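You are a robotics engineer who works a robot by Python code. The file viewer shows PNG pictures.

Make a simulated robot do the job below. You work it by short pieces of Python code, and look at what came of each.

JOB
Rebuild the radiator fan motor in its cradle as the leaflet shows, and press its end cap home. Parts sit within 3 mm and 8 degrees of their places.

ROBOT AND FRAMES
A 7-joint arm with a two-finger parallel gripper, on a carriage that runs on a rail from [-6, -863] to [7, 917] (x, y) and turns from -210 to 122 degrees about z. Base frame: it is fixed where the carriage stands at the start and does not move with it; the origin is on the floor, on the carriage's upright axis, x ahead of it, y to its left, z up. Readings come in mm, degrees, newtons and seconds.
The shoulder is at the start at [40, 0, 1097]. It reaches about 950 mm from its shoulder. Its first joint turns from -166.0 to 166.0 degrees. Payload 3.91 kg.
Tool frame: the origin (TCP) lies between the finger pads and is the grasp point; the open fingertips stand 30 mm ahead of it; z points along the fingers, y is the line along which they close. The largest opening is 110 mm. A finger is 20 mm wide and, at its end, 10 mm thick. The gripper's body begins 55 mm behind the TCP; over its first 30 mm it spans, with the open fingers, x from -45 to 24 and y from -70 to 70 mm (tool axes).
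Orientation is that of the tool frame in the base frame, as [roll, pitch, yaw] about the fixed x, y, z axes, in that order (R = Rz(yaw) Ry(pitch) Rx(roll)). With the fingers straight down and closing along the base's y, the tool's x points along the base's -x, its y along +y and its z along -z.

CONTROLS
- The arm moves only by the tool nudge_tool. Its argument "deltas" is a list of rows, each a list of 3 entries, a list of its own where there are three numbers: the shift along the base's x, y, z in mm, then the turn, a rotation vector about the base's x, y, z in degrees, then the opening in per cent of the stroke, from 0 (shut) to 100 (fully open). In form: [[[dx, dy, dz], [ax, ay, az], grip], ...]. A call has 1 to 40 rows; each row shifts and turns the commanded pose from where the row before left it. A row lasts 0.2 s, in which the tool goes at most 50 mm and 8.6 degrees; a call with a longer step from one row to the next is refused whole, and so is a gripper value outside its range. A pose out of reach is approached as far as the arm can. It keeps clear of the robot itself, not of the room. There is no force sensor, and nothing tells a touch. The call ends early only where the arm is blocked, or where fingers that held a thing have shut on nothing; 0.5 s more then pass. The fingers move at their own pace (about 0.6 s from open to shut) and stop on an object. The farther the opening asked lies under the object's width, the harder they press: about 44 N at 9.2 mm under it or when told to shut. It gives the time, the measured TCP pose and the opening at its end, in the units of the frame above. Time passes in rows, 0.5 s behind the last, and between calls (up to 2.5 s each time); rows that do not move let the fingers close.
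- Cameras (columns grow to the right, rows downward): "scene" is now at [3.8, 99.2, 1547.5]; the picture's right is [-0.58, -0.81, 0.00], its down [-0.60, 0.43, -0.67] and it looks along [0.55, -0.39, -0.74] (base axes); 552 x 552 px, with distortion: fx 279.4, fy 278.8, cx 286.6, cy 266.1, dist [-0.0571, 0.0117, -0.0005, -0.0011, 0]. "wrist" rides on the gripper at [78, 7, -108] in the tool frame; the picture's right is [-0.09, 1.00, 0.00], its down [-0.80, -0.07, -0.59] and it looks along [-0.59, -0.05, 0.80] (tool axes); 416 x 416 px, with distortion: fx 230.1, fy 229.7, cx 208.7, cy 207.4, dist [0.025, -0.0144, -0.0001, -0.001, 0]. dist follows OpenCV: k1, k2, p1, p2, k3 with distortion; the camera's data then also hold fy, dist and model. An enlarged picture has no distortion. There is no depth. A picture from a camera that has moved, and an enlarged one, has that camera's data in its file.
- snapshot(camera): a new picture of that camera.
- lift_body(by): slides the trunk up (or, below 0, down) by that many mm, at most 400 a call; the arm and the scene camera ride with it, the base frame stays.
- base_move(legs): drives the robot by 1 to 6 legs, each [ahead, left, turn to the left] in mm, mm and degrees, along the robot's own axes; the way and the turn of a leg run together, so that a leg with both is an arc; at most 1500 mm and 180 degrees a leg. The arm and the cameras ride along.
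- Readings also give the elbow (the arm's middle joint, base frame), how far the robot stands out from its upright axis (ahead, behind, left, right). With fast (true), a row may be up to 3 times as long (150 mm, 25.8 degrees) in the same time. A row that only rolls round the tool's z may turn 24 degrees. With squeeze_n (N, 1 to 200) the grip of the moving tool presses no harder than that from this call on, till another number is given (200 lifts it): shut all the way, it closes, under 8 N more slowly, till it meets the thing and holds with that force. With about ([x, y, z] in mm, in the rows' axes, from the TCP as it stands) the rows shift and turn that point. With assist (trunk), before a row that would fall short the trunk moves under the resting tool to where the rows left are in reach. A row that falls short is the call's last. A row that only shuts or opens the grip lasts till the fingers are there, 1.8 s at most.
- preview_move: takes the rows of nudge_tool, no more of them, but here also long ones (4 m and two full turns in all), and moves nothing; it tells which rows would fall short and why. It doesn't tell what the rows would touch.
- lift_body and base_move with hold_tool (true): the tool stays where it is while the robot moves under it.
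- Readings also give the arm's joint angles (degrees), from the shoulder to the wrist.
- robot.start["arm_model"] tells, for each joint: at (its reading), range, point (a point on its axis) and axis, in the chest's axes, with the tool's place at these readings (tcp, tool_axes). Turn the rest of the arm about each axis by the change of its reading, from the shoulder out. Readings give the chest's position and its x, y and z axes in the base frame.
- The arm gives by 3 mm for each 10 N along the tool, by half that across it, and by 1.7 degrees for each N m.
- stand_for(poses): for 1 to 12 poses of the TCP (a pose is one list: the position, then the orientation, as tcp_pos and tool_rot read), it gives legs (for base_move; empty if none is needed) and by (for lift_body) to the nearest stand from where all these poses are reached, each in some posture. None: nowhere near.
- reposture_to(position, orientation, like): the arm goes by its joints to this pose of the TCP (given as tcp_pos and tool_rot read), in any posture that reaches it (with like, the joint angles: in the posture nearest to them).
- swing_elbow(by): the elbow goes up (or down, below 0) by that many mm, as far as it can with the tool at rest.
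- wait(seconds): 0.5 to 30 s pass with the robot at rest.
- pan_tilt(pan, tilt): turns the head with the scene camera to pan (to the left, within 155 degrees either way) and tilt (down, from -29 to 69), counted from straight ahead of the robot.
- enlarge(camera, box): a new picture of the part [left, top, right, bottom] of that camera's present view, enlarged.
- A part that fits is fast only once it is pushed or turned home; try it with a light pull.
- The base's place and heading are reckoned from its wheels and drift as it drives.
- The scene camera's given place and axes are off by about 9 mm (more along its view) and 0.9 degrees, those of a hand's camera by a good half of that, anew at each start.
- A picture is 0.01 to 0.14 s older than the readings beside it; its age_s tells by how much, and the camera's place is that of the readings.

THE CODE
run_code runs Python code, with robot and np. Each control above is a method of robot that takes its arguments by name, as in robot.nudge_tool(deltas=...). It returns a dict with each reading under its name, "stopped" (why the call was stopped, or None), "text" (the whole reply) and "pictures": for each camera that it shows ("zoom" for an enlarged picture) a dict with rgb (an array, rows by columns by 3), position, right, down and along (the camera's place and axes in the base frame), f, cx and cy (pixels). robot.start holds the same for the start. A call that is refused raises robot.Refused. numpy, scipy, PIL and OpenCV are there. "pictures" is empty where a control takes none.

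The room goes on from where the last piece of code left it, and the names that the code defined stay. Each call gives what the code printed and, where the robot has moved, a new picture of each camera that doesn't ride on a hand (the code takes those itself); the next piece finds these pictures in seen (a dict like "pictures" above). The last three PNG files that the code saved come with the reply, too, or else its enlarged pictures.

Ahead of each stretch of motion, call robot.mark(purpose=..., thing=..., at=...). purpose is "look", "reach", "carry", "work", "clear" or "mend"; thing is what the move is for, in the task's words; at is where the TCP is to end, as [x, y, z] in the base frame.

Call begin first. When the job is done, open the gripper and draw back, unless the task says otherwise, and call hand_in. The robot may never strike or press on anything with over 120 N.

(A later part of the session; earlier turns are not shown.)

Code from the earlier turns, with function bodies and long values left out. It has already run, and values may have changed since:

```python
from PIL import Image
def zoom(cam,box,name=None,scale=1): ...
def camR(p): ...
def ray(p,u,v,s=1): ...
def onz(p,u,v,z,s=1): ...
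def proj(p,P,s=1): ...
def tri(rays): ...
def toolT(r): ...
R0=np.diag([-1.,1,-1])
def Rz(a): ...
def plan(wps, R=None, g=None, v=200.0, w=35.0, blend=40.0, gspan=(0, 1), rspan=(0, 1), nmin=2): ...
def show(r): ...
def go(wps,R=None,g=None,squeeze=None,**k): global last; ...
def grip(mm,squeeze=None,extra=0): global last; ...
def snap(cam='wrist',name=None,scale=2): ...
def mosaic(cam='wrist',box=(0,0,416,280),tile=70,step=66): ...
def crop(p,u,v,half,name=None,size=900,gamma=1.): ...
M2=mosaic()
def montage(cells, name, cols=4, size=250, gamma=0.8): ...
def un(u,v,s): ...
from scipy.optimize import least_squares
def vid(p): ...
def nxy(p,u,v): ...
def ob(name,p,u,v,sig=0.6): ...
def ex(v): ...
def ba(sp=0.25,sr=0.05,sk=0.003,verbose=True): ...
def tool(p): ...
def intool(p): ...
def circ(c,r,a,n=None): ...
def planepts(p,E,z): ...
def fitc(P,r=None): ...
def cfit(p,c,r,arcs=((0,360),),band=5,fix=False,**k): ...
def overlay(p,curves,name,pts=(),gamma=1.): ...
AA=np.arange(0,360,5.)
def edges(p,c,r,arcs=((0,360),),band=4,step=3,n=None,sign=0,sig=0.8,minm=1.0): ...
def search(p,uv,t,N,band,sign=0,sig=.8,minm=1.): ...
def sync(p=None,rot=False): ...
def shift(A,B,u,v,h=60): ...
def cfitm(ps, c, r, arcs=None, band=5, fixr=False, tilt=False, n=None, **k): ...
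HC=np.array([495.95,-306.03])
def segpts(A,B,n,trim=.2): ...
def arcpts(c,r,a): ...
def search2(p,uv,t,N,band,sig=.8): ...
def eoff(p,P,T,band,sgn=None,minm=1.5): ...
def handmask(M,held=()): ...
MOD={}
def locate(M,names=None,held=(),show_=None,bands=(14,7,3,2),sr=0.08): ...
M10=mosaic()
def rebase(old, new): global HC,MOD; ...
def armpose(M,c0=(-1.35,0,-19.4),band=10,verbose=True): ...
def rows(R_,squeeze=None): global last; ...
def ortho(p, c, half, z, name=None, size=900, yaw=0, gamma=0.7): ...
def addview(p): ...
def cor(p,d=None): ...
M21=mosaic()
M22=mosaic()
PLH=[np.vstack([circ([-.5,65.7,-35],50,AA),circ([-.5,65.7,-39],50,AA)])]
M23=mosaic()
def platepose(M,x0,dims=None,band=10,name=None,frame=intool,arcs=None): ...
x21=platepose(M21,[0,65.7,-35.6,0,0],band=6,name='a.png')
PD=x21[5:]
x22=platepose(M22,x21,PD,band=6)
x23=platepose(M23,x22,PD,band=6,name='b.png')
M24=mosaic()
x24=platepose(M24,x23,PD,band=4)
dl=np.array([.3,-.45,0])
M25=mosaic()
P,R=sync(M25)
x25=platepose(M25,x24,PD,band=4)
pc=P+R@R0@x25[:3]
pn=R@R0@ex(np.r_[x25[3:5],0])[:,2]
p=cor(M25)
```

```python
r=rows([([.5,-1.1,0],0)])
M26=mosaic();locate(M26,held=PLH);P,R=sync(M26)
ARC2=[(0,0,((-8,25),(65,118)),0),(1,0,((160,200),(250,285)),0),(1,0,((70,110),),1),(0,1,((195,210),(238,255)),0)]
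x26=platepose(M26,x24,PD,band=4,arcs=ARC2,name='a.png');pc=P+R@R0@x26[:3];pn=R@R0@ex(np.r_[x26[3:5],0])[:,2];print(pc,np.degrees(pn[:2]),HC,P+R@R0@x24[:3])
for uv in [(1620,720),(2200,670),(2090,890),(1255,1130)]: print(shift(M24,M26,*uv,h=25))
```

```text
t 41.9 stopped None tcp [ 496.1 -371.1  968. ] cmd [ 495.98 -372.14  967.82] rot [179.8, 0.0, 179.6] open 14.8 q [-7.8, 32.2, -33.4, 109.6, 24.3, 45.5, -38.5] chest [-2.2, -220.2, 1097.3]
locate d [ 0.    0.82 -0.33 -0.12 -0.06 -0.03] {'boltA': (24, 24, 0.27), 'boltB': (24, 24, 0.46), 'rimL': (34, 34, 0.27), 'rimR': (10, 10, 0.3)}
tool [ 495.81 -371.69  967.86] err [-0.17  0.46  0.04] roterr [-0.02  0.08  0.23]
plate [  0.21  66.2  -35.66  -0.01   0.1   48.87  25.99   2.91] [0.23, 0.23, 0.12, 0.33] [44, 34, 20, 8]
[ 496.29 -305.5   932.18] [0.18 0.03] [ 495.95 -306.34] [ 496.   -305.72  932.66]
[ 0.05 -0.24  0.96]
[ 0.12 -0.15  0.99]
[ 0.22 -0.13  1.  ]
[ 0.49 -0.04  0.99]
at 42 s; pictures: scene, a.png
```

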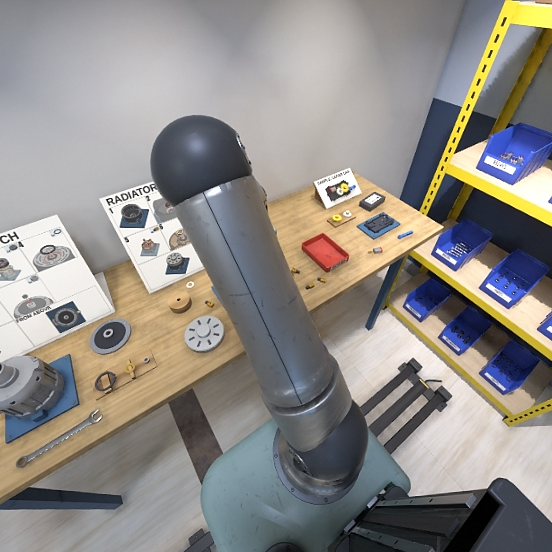

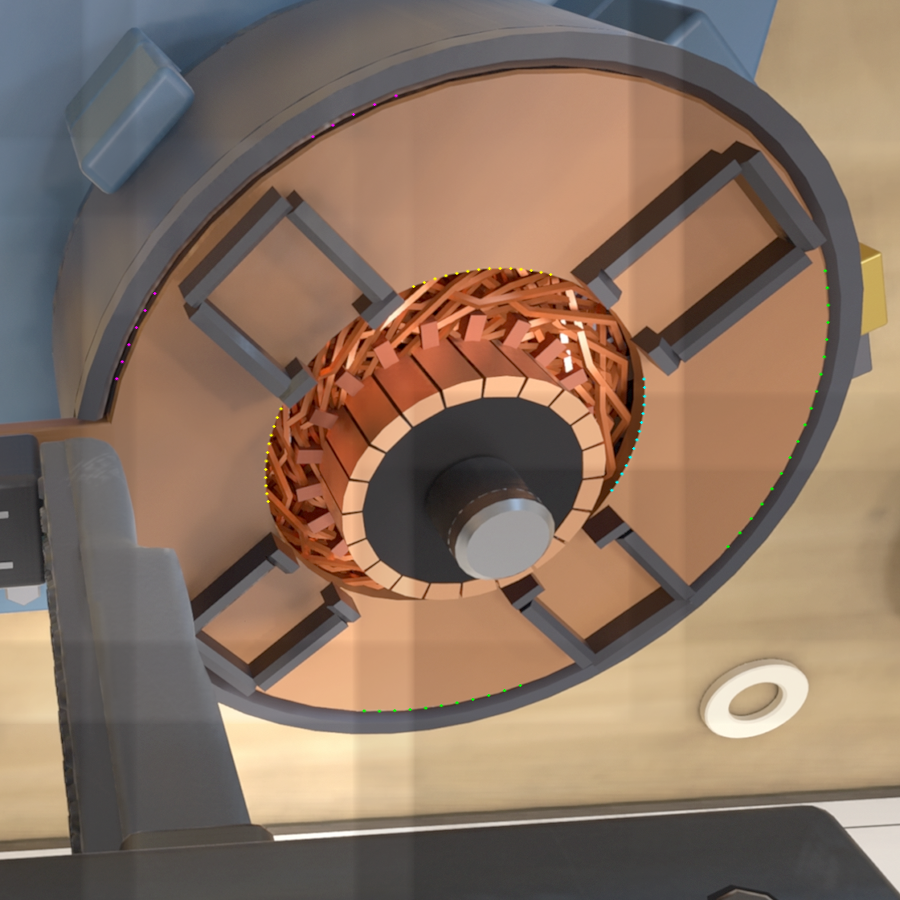

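```python
robot.mark(purpose='clear',thing='brush plate',at=[496,-372.4,968])
r=rows([([.2,-.8,-.2],0),([0,0,0],0),([0,0,0],27)])
M27=mosaic();locate(M27,held=PLH);P,R=sync(M27)
x27=platepose(M27,x26,PD,band=6,arcs=ARC2,name='a.png');pc=P+R@R0@x27[:3];pn=R@R0@ex(np.r_[x27[3:5],0])[:,2];print(pc,np.degrees(pn[:2]),HC)
def tilecat(qs,name,cols=2):
    n=qs[0]['rgb'].shape[0];rws=(len(qs)+cols-1)//cols;im=np.zeros((rws*n,cols*n,3),np.uint8)
    for i,q in enumerate(qs):
        x,y=(i%cols)*n,(i//cols)*n;im[y:y+n,x:x+n]=q['rgb'];q['cx']+=x;q['cy']+=y
    Image.fromarray(im).save(name);return qs
BQ=tilecat([ortho(cor(M2),[389,-532],20,870.3,size=500),ortho(cor(M2),[392,-487],20,870.3,size=500),ortho(cor(M23),[467,-488],20,870.3,size=500),ortho(cor(M10),[511,-207],20,870.,size=500)],'b.png')
```

```text
t 42.8 stopped None tcp [ 496.2 -372.5  966.9] cmd [ 496.01 -372.49  967.66] rot [179.8, 0.0, 179.6] open 26.5 q [-7.6, 32.3, -33.3, 109.5, 24.4, 45.5, -38.6] chest [-2.3, -220.1, 1097.3]
locate d [ 0.74 -0.84 -0.55 -0.11 -0.   -0.1 ] {'boltA': (24, 24, 0.29), 'boltB': (24, 24, 0.24), 'rimL': (34, 34, 0.29), 'rimR': (10, 10, 0.42)}
tool [ 496.1  -372.97  966.98] err [ 0.09 -0.48 -0.68] roterr [0.03 0.05 0.21]
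plate [  2.18  67.98 -38.63   4.66  -3.    48.87  25.99   2.91] [0.96, 0.66, 0.8, 0.54] [30, 15, 9, 12]
[ 498.59 -304.98  928.38] [-2.97 -4.67] [ 495.95 -306.34]
at 43 s; pictures: scene, a.png, b.png
```

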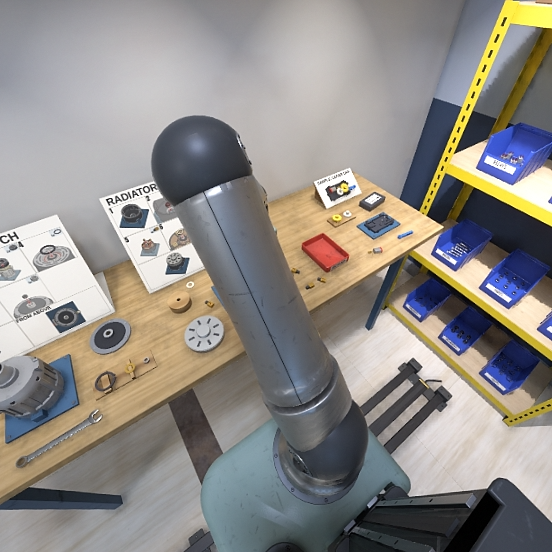

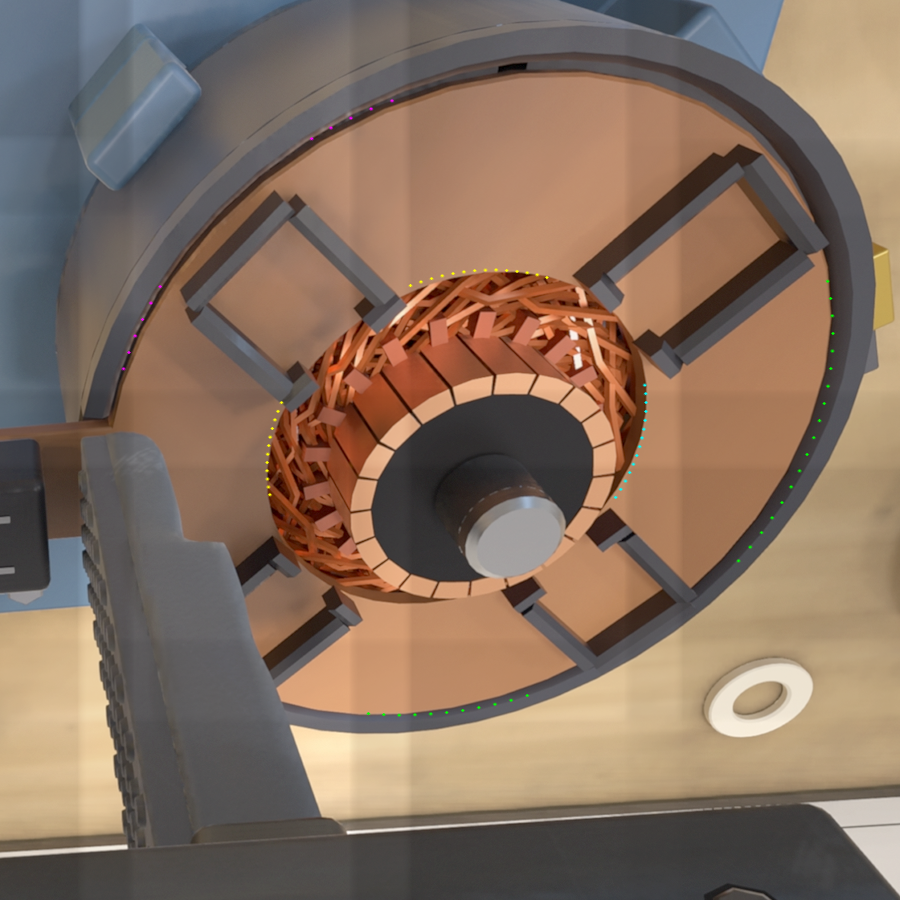

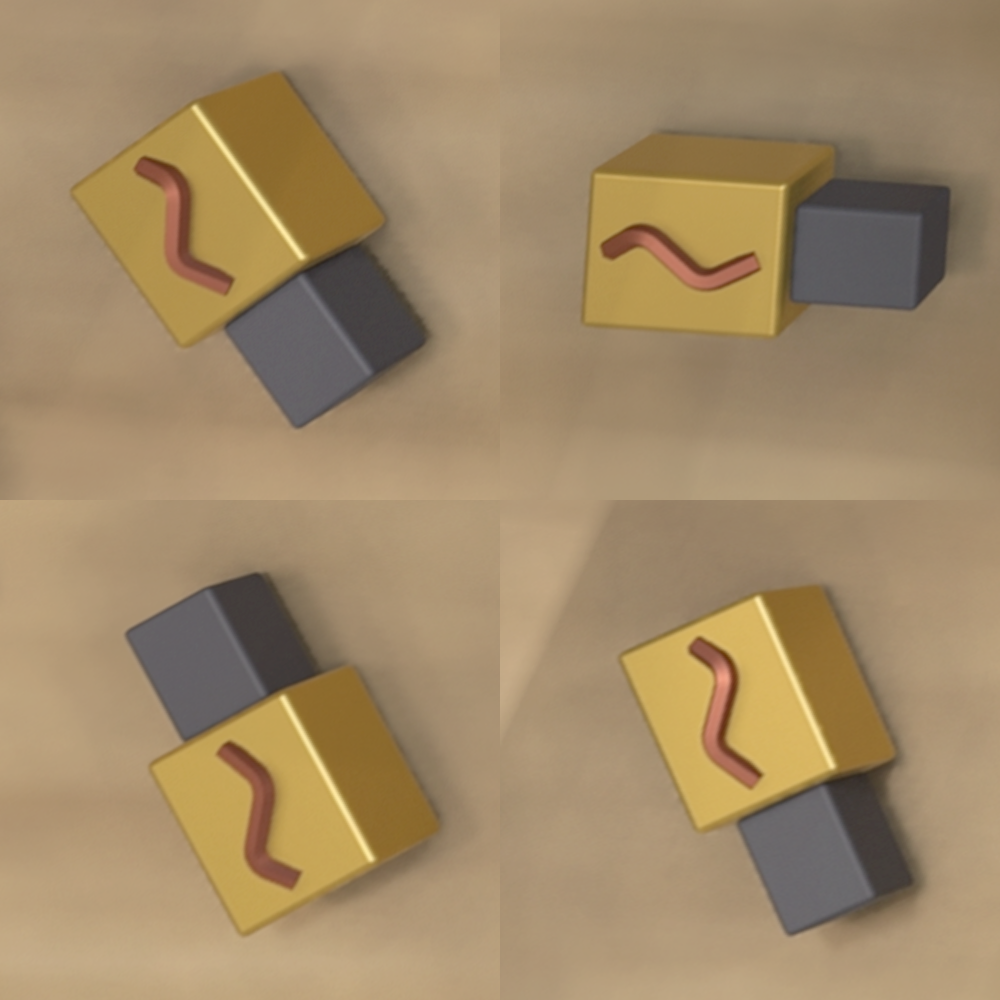

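```python
def holderlines(c,yaw,z,ks=range(4)):
    out=[]
    for k in ks:
        Rr=Rz(yaw+45+90*k);L=[]
        for A,B in (((25.9,9.4),(44.7,9.4)),((25.9,-9.4),(44.7,-9.4)),((47,-8),(47,8)),((25,4.7),(25,9.4)),((25,-4.7),(25,-9.4))):
            L.append(segpts([*A,0],[*B,0],10 if abs(A[0]-25)>.1 else 4,0)[0]@Rr.T+[c[0],c[1],z])
        out.append(np.vstack(L))
    return [np.vstack(out)]
O1=ortho(cor(M27),HC,55,937.3,size=1100);overlay(O1,holderlines([496.4,-306.9],-.5,937.3),'a.png')
O2=ortho(cor(M2),[400,-550],40,890,'c.png',size=800)
BR={'b1':(386.96,-536.9,35.2),'b2':(392.3,-492.2,86.8),'b3':(472.2,-486.9,-151.2),'b4':(508.0,-208.7,23.8)}
robot.mark(purpose='reach',thing='first brush',at=[508,-208.7,894.7])
r=go([[496.1,-373,1015],[508,-208.7,1015],[508,-208.7,925]],R=Rz(23.8)@R0,v=170,blend=32,rspan=(.2,.8))
M28=mosaic();locate(M28);P,R=sync(M28)
O3=ortho(cor(M28),[508,-208.7],22.5,870,'b.png',yaw=23.8)
```

```text
t 45.7 stopped None tcp [ 508.4 -207.1  926. ] cmd [ 508.  -208.7  925. ] rot [-179.7, -0.1, -156.2] open 26.5 q [-20.6, 33.6, -23.6, 112.9, 20.8, 37.6, -39.8] chest [-2.3, -220.2, 1098.1]
locate d [ 1.17 -1.27 -0.24 -0.03 -0.03 -0.01] {'boltB': (24, 24, 0.12), 'rimL': (19, 34, 0.42)}
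tool [ 509.19 -207.67  925.93] err [1.19 1.03 0.93] roterr [-0.29 -0.08  0.06]
at 46 s; pictures: scene, a.png, c.png, b.png
```

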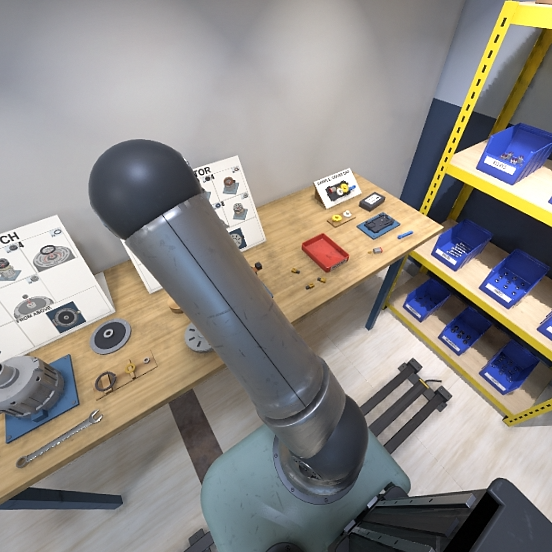

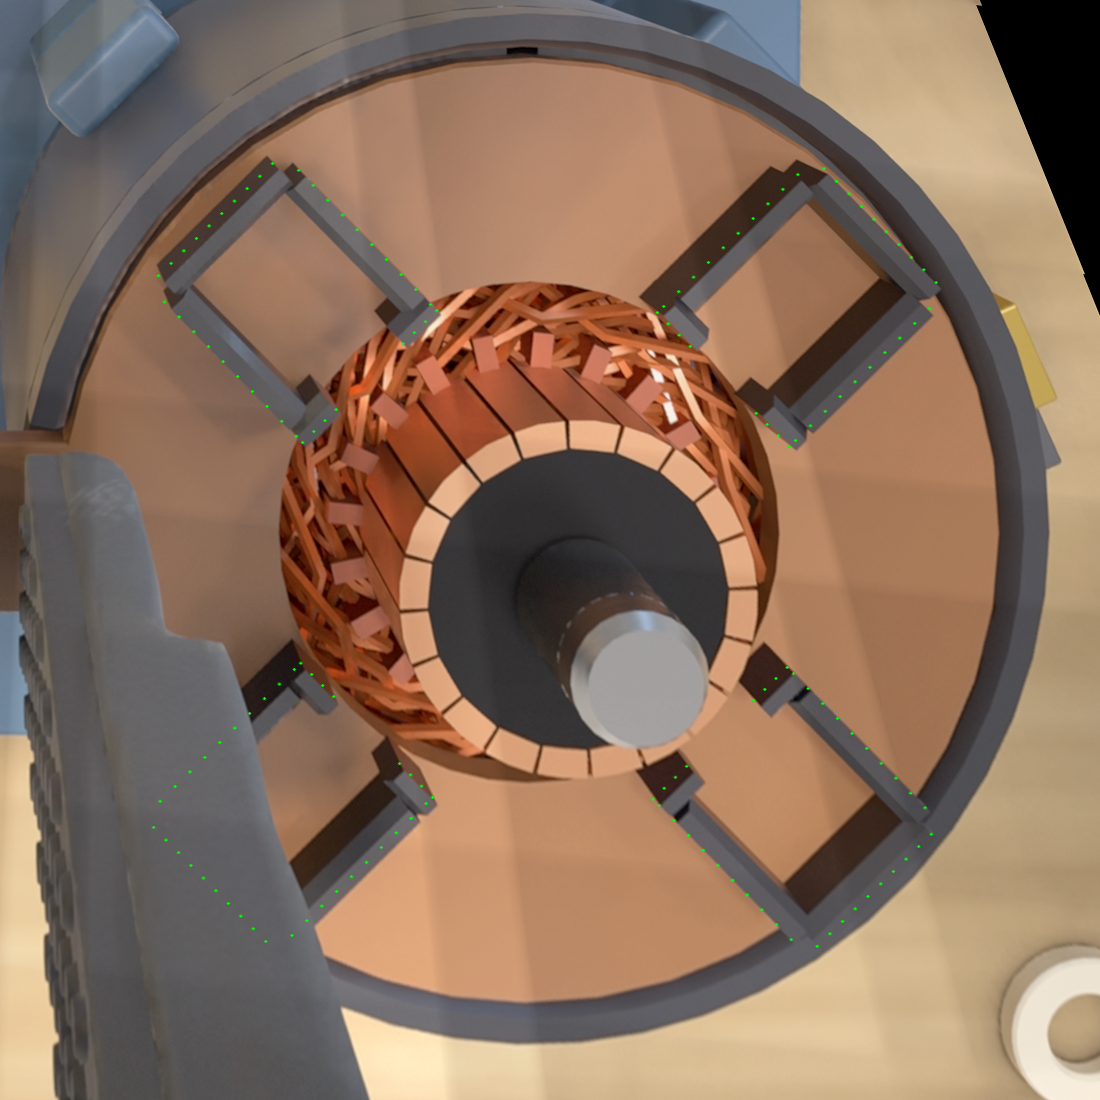

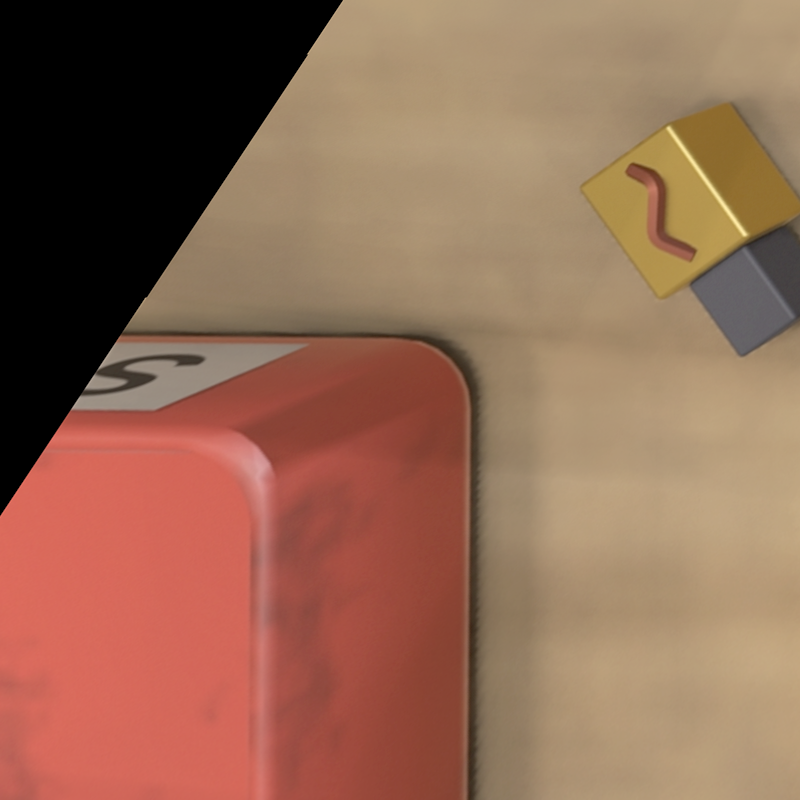

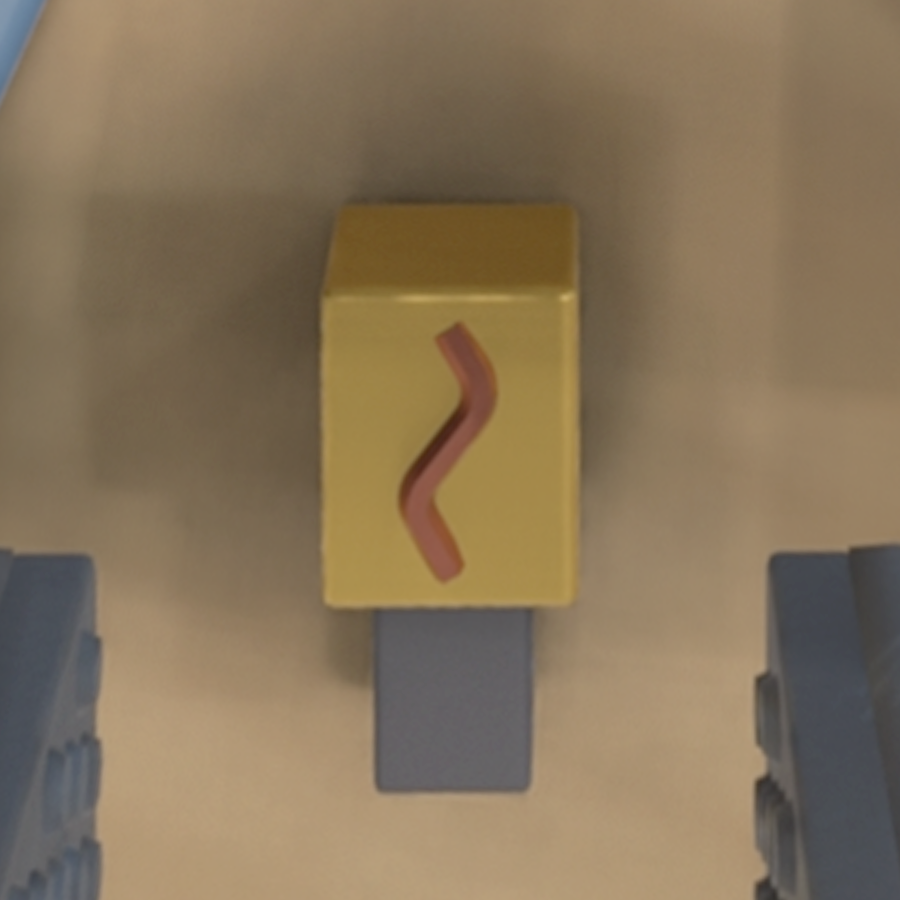

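```python
def brushmodel(camloc,gripped=False):
    S=[];W,Hh,w,L,a,b=6.4,11,3.95,18.3,-2,-9
    fwd=camloc[0]<0   # camera behind the brass body
    for s in(-1,1):
        if not gripped: S.append(((-8,s*W,0),(8,s*W,0),8) if camloc[1]*s<W+8 else ((-8,s*W,-Hh),(8,s*W,-Hh),8))
        zc=a if camloc[1]*s<w+8 else b
        S.append(((11,s*w,zc),(L,s*w,zc),8))
    if fwd: S+=[((L,-w,a),(L,w,a),8),((8,-w,0),(8,w,0),8),((-8,-W,-Hh),(-8,W,-Hh),8)]
    else: S+=[((L,-w,b),(L,w,b),8),((-8,-W,0),(-8,W,0),10),((8,-w,a),(8,w,a),8)]
    PT=[segpts(A,B,n,.12) for A,B,n in S];return np.vstack([x for x,y in PT]),np.vstack([y for x,y in PT])
def fitplanar(p,Pm,Tm,x0,z,bands=(14,7,3,2),sgn=None):
    x=np.array(x0,float);Wd=lambda x,Q:Q@Rz(x[2]).T+[x[0],x[1],z]
    for b in bands:
        E,N,ok=eoff(p,Wd(x,Pm),Tm@Rz(x[2]).T,b,sgn,minm=1.)
        def f(y):
            e=np.sum((proj(p,Wd(y,Pm[ok]))-E[ok])*N[ok],1);c=max(.8,b/4);return np.r_[np.sign(e)*c*np.sqrt(np.log1p((e/c)**2)),(y-x0)*.2]
        S=least_squares(f,x);x=S.x
    return x,round(float(np.median(np.abs(S.fun))),2),f'{ok.sum()}/{len(ok)}',Wd(x,Pm)
def brushfit(p,x0,z,gripped=False,**k):
    cl=Rz(x0[2]).T@(p['position']-[x0[0],x0[1],z]);x,e,n,C=fitplanar(p,*brushmodel(cl,gripped),x0,z,**k);print('brush',x,e,n);return x,e,C
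x,e,C=brushfit(cor(M28),BR['b4'],870)
r=go([[*x[:2],912],[*x[:2],895.2]],v=60,nmin=3)
M29=mosaic();locate(M29);P,R=sync(M29)
zb=870-P[2]
xb,e,C=brushfit(intool(M29),(0,0,0),zb,bands=(20,10,4,2));O1=ortho(intool(M29),[0,0],22.5,zb);overlay(O1,[planepts(intool(M29),proj(intool(M29),C),zb)],'a.png')
Image.fromarray(M29['rgb']).resize((1238,836),Image.LANCZOS).save('c.png')
if e<.8 and np.abs(xb[:2]).max()<2.5 and -27<zb<-23.8:
    r=grip(0,squeeze=20);M30=mosaic();locate(M30);P,R=sync(M30);zb=870-P[2]
    xb,e,C=brushfit(intool(M30),(xb[0],0,0),zb,True);O1=ortho(intool(M30),[0,0],22.5,zb);overlay(O1,[planepts(intool(M30),proj(intool(M30),C),zb)],'b.png')
print(zb)
```

```text
brush [ 508.03 -208.69   23.99] 0.41 55/56
t 47.1 stopped None tcp [ 506.6 -209.5  897. ] cmd [ 508.03 -208.69  895.2 ] rot [-179.7, -0.1, -156.2] open 26.5 q [-19.4, 36.9, -22.3, 113.5, 23.5, 34.0, -42.2] chest [-2.2, -220.2, 1097.4]
locate d [ 0.18 -1.33  0.22  0.   -0.01 -0.04] {'boltB': (24, 24, 0.15), 'rimL': (15, 27, 0.53)}
tool [ 507.22 -209.66  895.58] err [-0.8  -0.97  0.38] roterr [-0.32 -0.08 -0.01]
brush [1.2  0.66 0.13] 0.55 46/56
t 48.4 stopped None tcp [ 506.7 -209.5  897. ] cmd [ 507.22 -209.66  895.58] rot [-179.7, -0.1, -156.2] open 11.8 q [-19.4, 36.9, -22.3, 113.5, 23.5, 34.0, -42.2] chest [-2.2, -220.2, 1097.5]
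locate d [ 0.41 -1.13  0.5   0.01 -0.02 -0.03] {'boltB': (24, 24, 0.11), 'rimL': (15, 27, 0.5)}
tool [ 507.58 -209.55  895.99] err [0.36 0.1  0.41] roterr [-0.32 -0.1   0.  ]
brush [ 0.94 -0.01  0.21] 0.5 40/40
-25.991374990487998
at 48 s; pictures: scene, a.png, c.png, b.png
```

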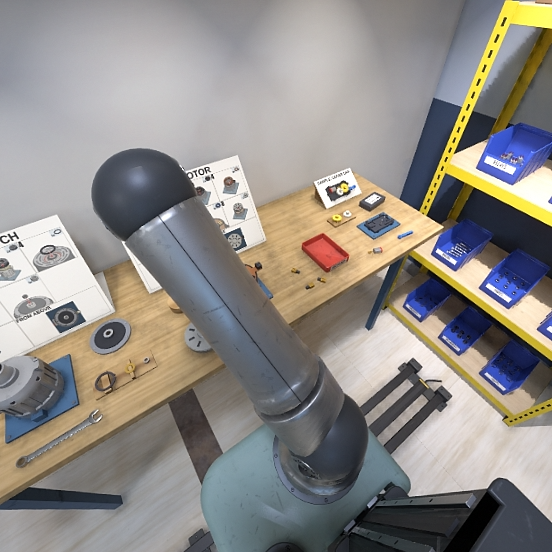

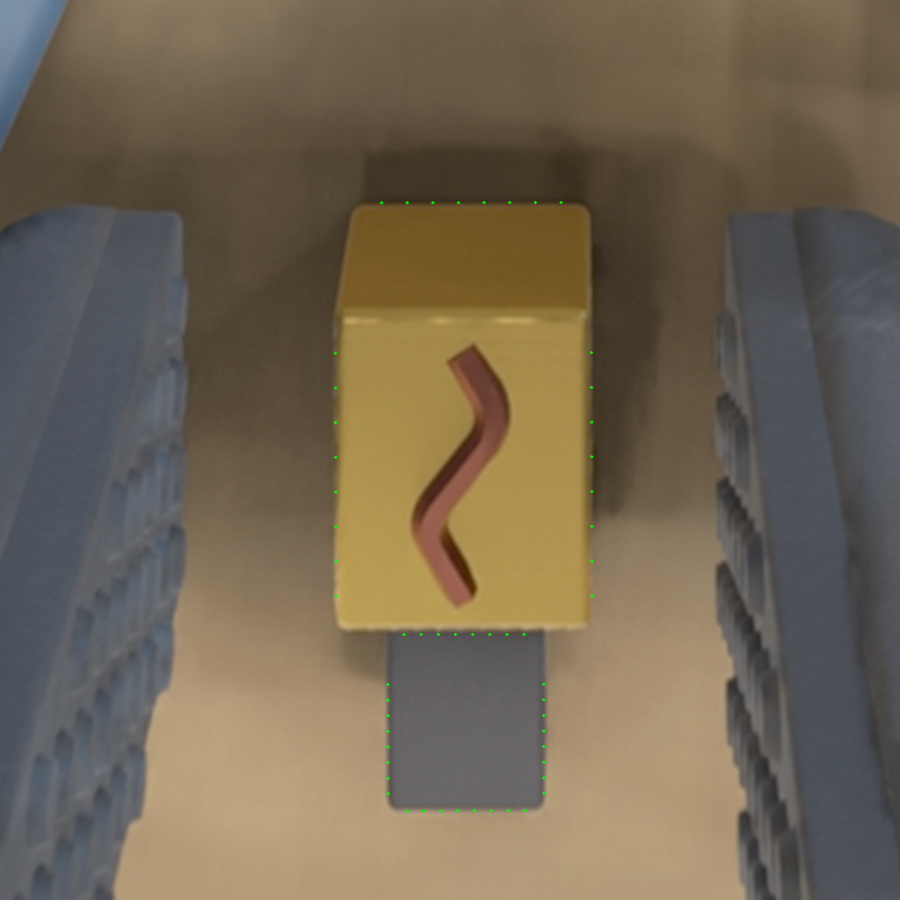

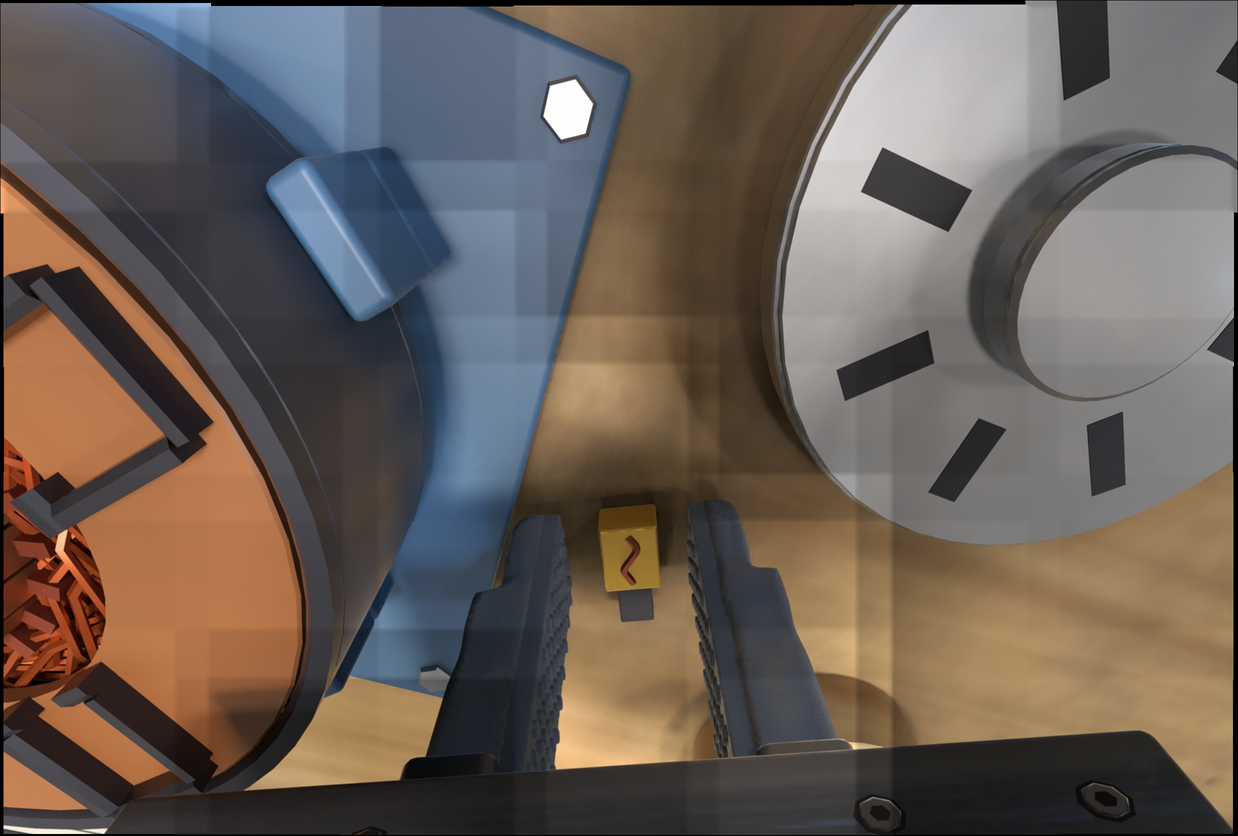

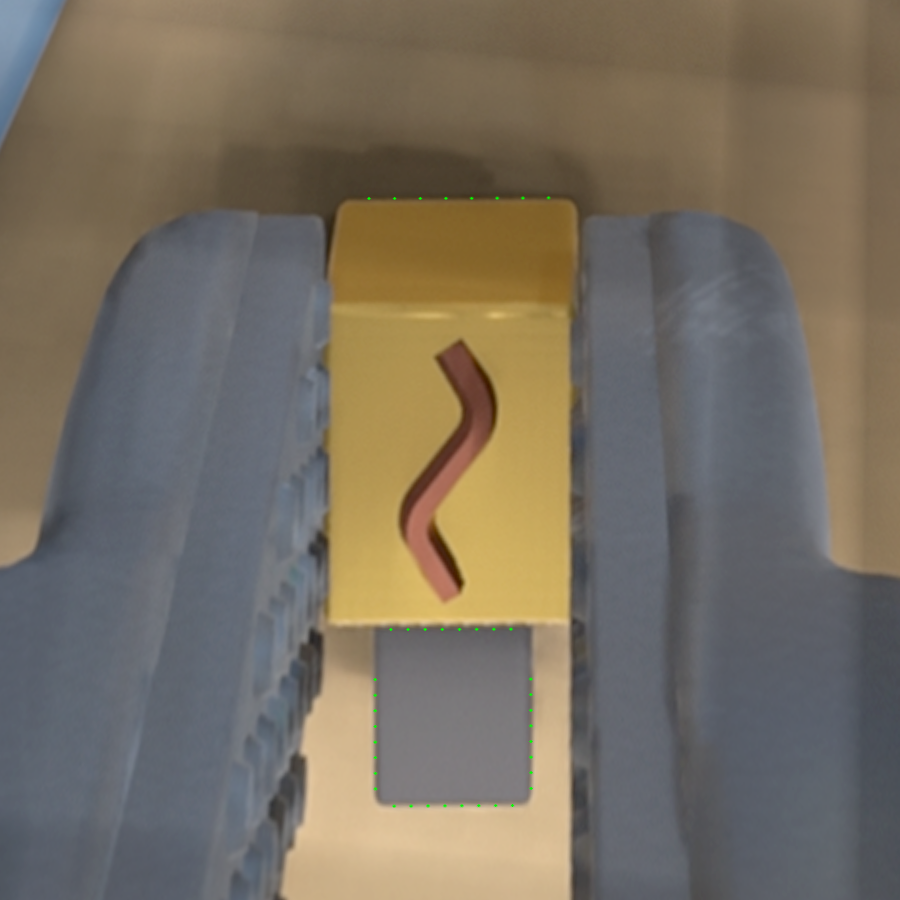

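```python
PC=np.array([496.4,-306.9]);PY=-.5;ZP=932.3
def pocket(k,rr=36.2):
    a=np.radians(PY+45+90*k);return PC+rr*np.array([np.cos(a),np.sin(a)])
yaw=-45+PY;T=pocket(1)-(Rz(yaw)@[xb[0],xb[1],0])[:2]
robot.mark(purpose='carry',thing='first brush',at=[*T,969.5])
r=go([[*P[:2],1012],[*T,1012],[*T,984]],R=Rz(yaw)@R0,v=130,w=55,blend=35,rspan=(.3,.9))
M31=mosaic();locate(M31);P,R=sync(M31)
xb,e,C=brushfit(intool(M31),xb,zb,True)
Image.fromarray(M31['rgb']).resize((1238,836),Image.LANCZOS).save('a.png')
O1=ortho(cor(M31),pocket(1),22.5,ZP+6,'b.png',yaw=yaw)
cz=x21[2]
HQ=tilecat([ortho(intool(M21),x21[:2]+(Rz(45+90*k)@[36,0,0])[:2],15.625,cz,yaw=45+90*k,size=500) for k in range(3)]+[ortho(cor(M27),pocket(2,36),15.625,ZP,yaw=PY+225,size=500)],'c.png')
```

```text
Traceback (most recent call last):
  File "code51", line 7, in <module>
    r=go([[*P[:2],1012],[*T,1012],[*T,984]],R=Rz(yaw)@R0,v=130,w=55,blend=35,rspan=(.3,.9))
  File "code7", line 46, in go
    r=robot.nudge_tool(deltas=rows,**kw)
Refused: row 7 steps farther than a row can; nothing moved
at 48 s; pictures: scene
```

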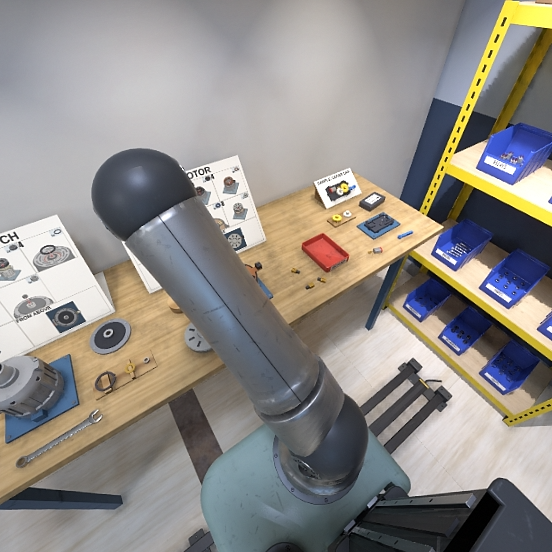

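```python
r=go([[*P[:2],1012],[*T,1012],[*T,984]],R=Rz(yaw)@R0,v=130,w=42,blend=35,rspan=(.25,1))
M31=mosaic();locate(M31);P,R=sync(M31)
xb,e,C=brushfit(intool(M31),xb,zb,True)
Image.fromarray(M31['rgb']).resize((1238,836),Image.LANCZOS).save('a.png')
O1=ortho(cor(M31),pocket(1),22.5,ZP+6,'b.png',yaw=yaw)
cz=x21[2]
HQ=tilecat([ortho(intool(M21),x21[:2]+(Rz(45+90*k)@[36,0,0])[:2],15.625,cz,yaw=45+90*k,size=500) for k in range(3)]+[ortho(cor(M27),pocket(2,36),15.625,ZP,yaw=PY+225,size=500)],'c.png')
```

```text
t 51.8 stopped None tcp [ 468.8 -280.3  983.6] cmd [ 470.37 -280.4   984.  ] rot [-179.9, -0.2, 134.6] open 11.8 q [-28.9, 27.6, -44.8, 118.3, 27.5, 44.9, 12.8] chest [-2.3, -220.2, 1097.4]
locate d [ 0.88  0.47  0.51  0.02 -0.03 -0.05] {'boltA': (24, 24, 0.23), 'boltB': (15, 24, 0.39), 'rimL': (34, 34, 0.23), 'rimR': (9, 9, 0.1)}
tool [ 468.56 -281.17  983.8 ] err [-1.82 -0.77 -0.2 ] roterr [0.   0.11 0.11]
brush [ 1.04 -0.04  0.31] 0.11 32/40
at 52 s; pictures: scene, a.png, b.png, c.png
```

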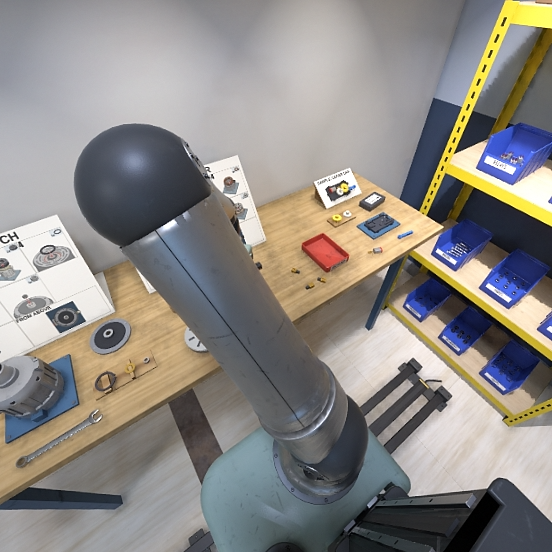

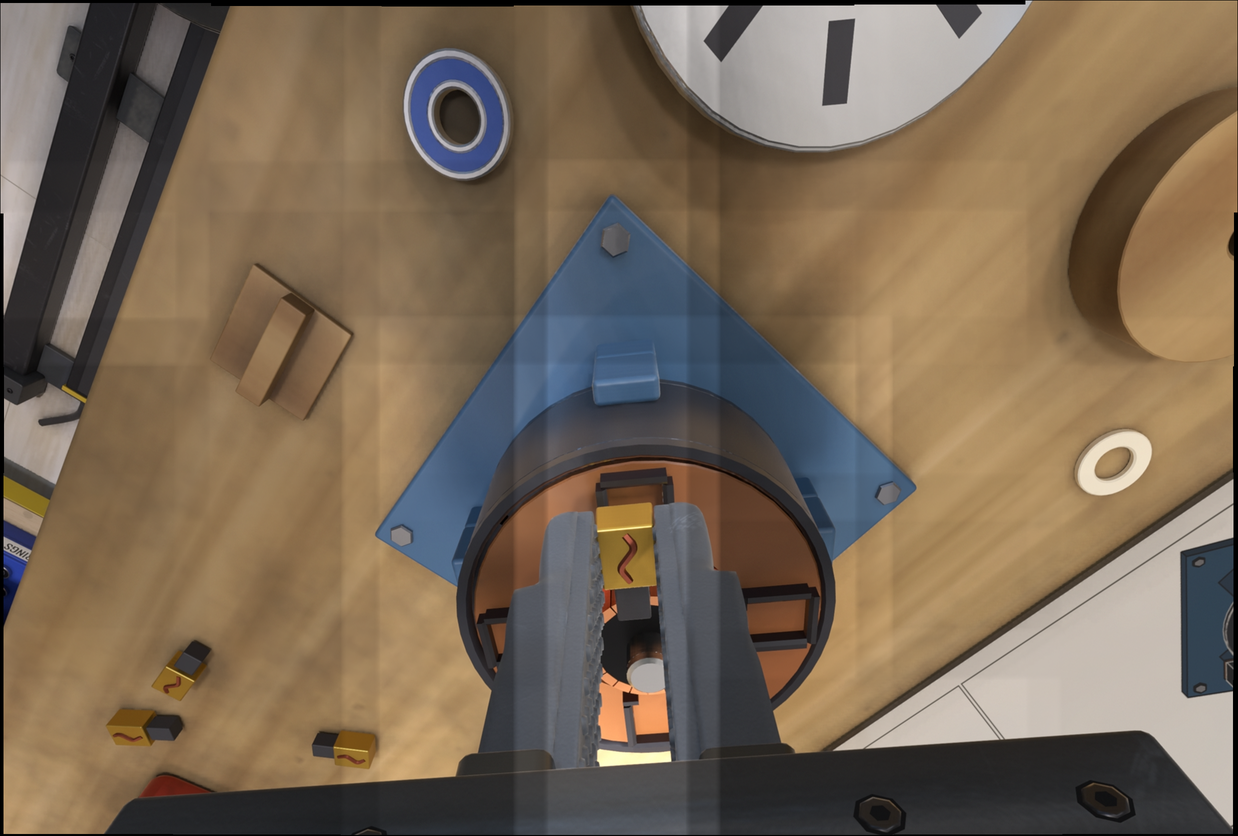

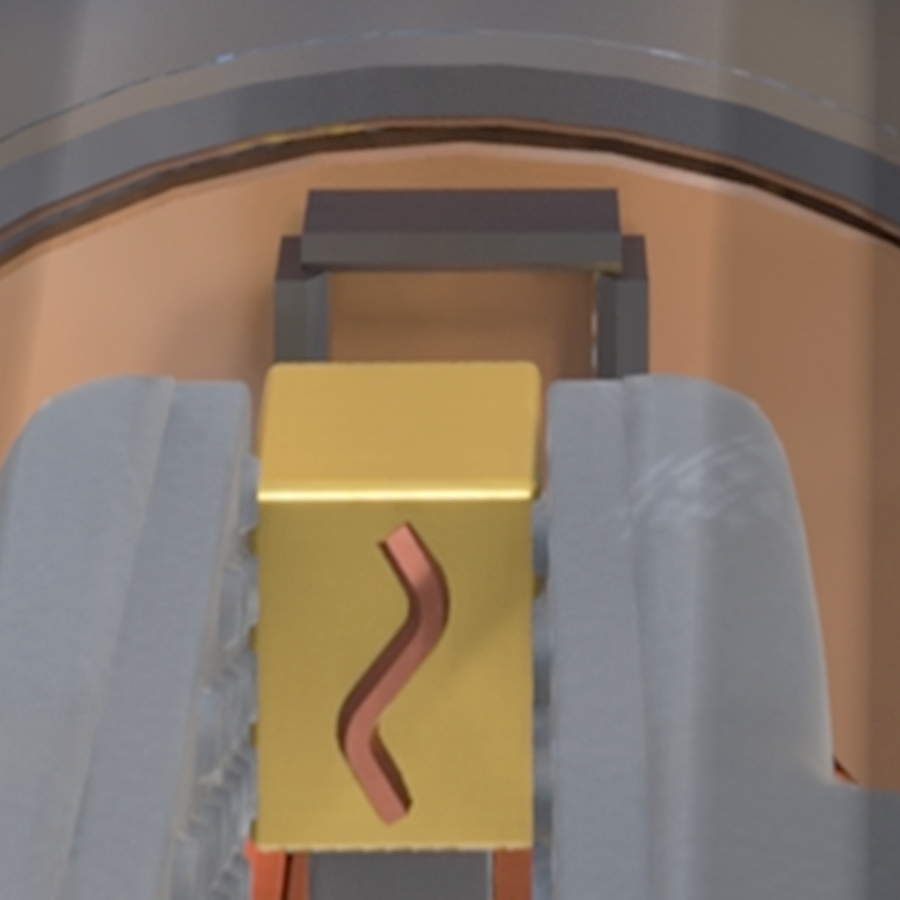

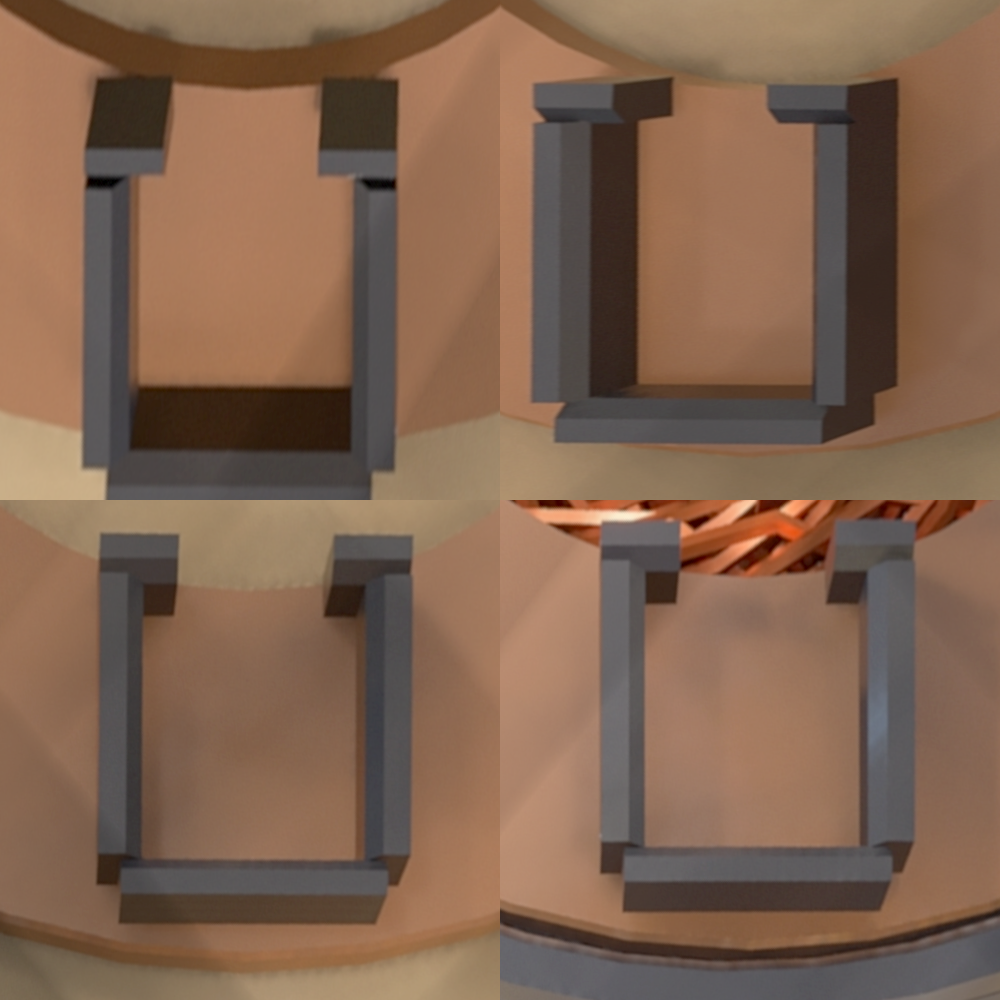

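```python
def holdermodel(camloc,ks=range(4)):
    Ps,Ts=[],[]
    for k in ks:
        Rr=Rz(45+90*k);cl=Rr.T@camloc
        for A,B,front,n in (((28,-9.35),(44,-9.35),cl[1]<-9.35,10),((46.85,-7.5),(46.85,7.5),cl[0]>46.85,10),((44,9.35),(28,9.35),cl[1]>9.35,10)):
            if A[0]>46 and not front: continue
            z=0 if front else 5;a,b=segpts([*A,z],[*B,z],n,.08);Ps.append(a@Rr.T);Ts.append(b@Rr.T)
    return np.vstack(Ps),np.vstack(Ts)
def holderfit(M,z=None,held=(),x0=None,ks=range(4),verbose=True):
    z=ZP if z is None else z;p=cor(M);x0=np.r_[PC,PY] if x0 is None else x0
    Pm,Tm=holdermodel(Rz(x0[2]).T@(p['position']-[*x0[:2],z]),ks);m=handmask(M,held)
    uv=np.round(proj(p,Pm@Rz(x0[2]).T+[*x0[:2],z])).astype(int);vis=(uv[:,0]>=0)&(uv[:,0]<m.shape[1])&(uv[:,1]>=0)&(uv[:,1]<m.shape[0]);vis[vis]=m[uv[vis,1],uv[vis,0]]==0
    x,e,n,C=fitplanar(p,Pm[vis],Tm[vis],x0,z,sgn=1,bands=(12,6,3,2))
    if verbose: print('holders',x,e,n)
    return x,C
BRH=[[[x,y,z] for x in(-20,20) for y in(-7,7) for z in(-25,-37.5)]];BRF=[[[x,y,z] for x in(-8,20) for y in(-7,7) for z in(-25,-37.5)]]
PC=np.array([496.9,-306.5])
for z in (931.8,932.3,932.8):
    print(z)
    for M,h in ((M27,()),(M28,()),(M29,()),(M31,BRF)): holderfit(M,z,h)
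x,C=holderfit(M31,held=BRF);p=cor(M31);overlay(crop(p,*proj(p,[*HC,935])[0],400),[C],'a.png',gamma=.7)
```

```text
931.8
holders [ 497.07 -306.2    -0.56] 0.4 59/74
holders [ 496.81 -307.1    -0.74] 0.24 30/50
holders [ 497.08 -307.1    -1.02] 0.45 30/39
holders [ 497.14 -306.84   -0.61] 0.09 33/34
932.3
holders [ 496.97 -306.36   -0.41] 0.46 73/74
holders [ 496.8  -306.75   -0.52] 0.1 37/50
holders [ 496.96 -306.7    -0.65] 0.15 30/39
holders [ 496.93 -306.71   -0.46] 0.05 32/33
932.8
holders [ 496.72 -306.52   -0.42] 0.3 73/74
holders [ 496.79 -306.41   -0.29] 0.42 46/50
holders [ 496.82 -306.33   -0.33] 0.43 38/39
holders [ 496.76 -306.54   -0.36] 0.18 32/33
holders [ 496.93 -306.71   -0.46] 0.05 32/33
at 52 s; pictures: a.png
```

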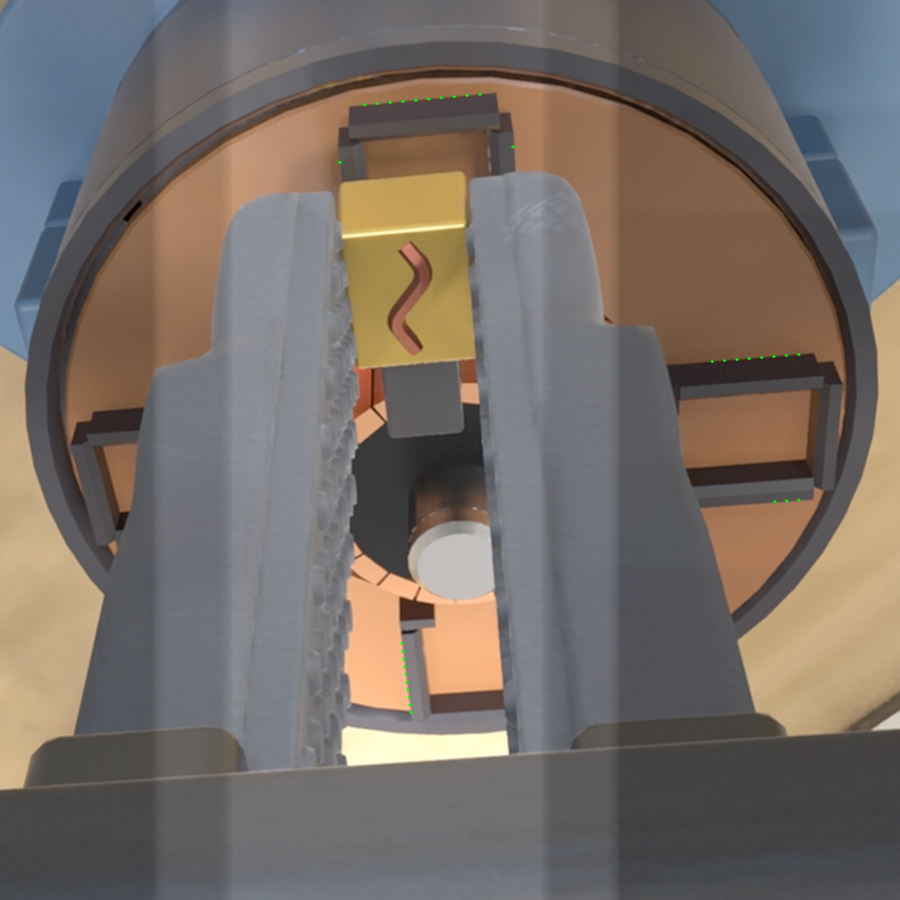

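```python
ZP=932.5;PC=np.array([496.87,-306.6]);PY=-.43
for n,src in (('boltD','boltA'),('boltC','boltB')):
    Pm,Tm,s=MOD[src];Q=Pm.copy();Q[:,:2]=2*HC-Pm[:,:2];Q[:,2]=869.0;MOD[n]=(Q,Tm*[-1,-1,1],0)
def brusherr(M,k,held,name='b.png'):
    global xb
    locate(M,held=held);P,R=sync(M);xb,e,C=brushfit(intool(M),xb,zb,True,bands=(5,3,2));x,C2=holderfit(M,held=held)
    B=P+R@R0@np.r_[xb[:2],zb-9];Rr=Rz(x[2]+45+90*k);loc=Rr.T@(B-[*x[:2],ZP+2])-[36,0,0]
    dirb=R@R0@Rz(xb[2])@[1,0,0];dy=(np.degrees(np.arctan2(dirb[1],dirb[0]))-(x[2]+225+90*k)+180)%360-180
    print('brush off pocket: radial, tangential, height',loc,'yaw',round(dy,2))
    p=cor(M);overlay(crop(p,*proj(p,B)[0],230),[C2,(C@(R@R0).T+P)],name,gamma=.7)
    return loc,Rr,P
loc,Rr,P=brusherr(M31,1,BRF)
dl=Rr@np.r_[.8-loc[0],-loc[1],0]
r=go([P+dl+[0,0,-2],P+dl+[0,0,7-loc[2]]],v=20,nmin=3)
M32=mosaic();loc,Rr,P=brusherr(M32,1,BRF)
```

```text
locate d [ 0.9   0.4   0.54  0.03 -0.01 -0.03] {'boltA': (24, 24, 0.24), 'boltB': (15, 24, 0.53), 'rimL': (34, 34, 0.24), 'rimR': (9, 9, 0.13), 'boltD': (21, 24, 0.3), 'boltC': (1, 12, 0.79)}
tool [ 468.57 -281.19  983.81] err [ 0.01 -0.02  0.  ] roterr [0.02 0.13 0.13]
brush [ 1.04 -0.04  0.31] 0.11 32/40
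holders [ 496.87 -306.64   -0.4 ] 0.09 31/32
brush off pocket: radial, tangential, height [ 1.02  2.37 14.32] yaw 0.33
t 52.7 stopped None tcp [ 471.9 -278.7  974.9] cmd [ 470.41 -279.68  976.49] rot [-179.8, -0.2, 134.8] open 11.8 q [-28.2, 28.9, -43.6, 118.1, 28.6, 44.1, 12.3] chest [-2.1, -220.2, 1097.4]
locate d [ 0.54  0.63  0.53  0.11 -0.03  0.01] {'boltA': (24, 24, 0.23), 'boltB': (21, 24, 0.41), 'rimL': (34, 34, 0.36), 'rimR': (2, 2, 0.11), 'boltD': (20, 24, 0.52), 'boltC': (4, 24, 1.37)}
tool [ 471.97 -278.    975.39] err [ 1.56  1.68 -1.1 ] roterr [-0.03  0.2   0.3 ]
brush [ 0.91 -0.03 -0.18] 0.46 36/40
holders [ 496.87 -306.64   -0.39] 0.13 23/23
brush off pocket: radial, tangential, height [ 1.04 -2.26  5.9 ] yaw 0.01
at 53 s; pictures: scene, b.png
```

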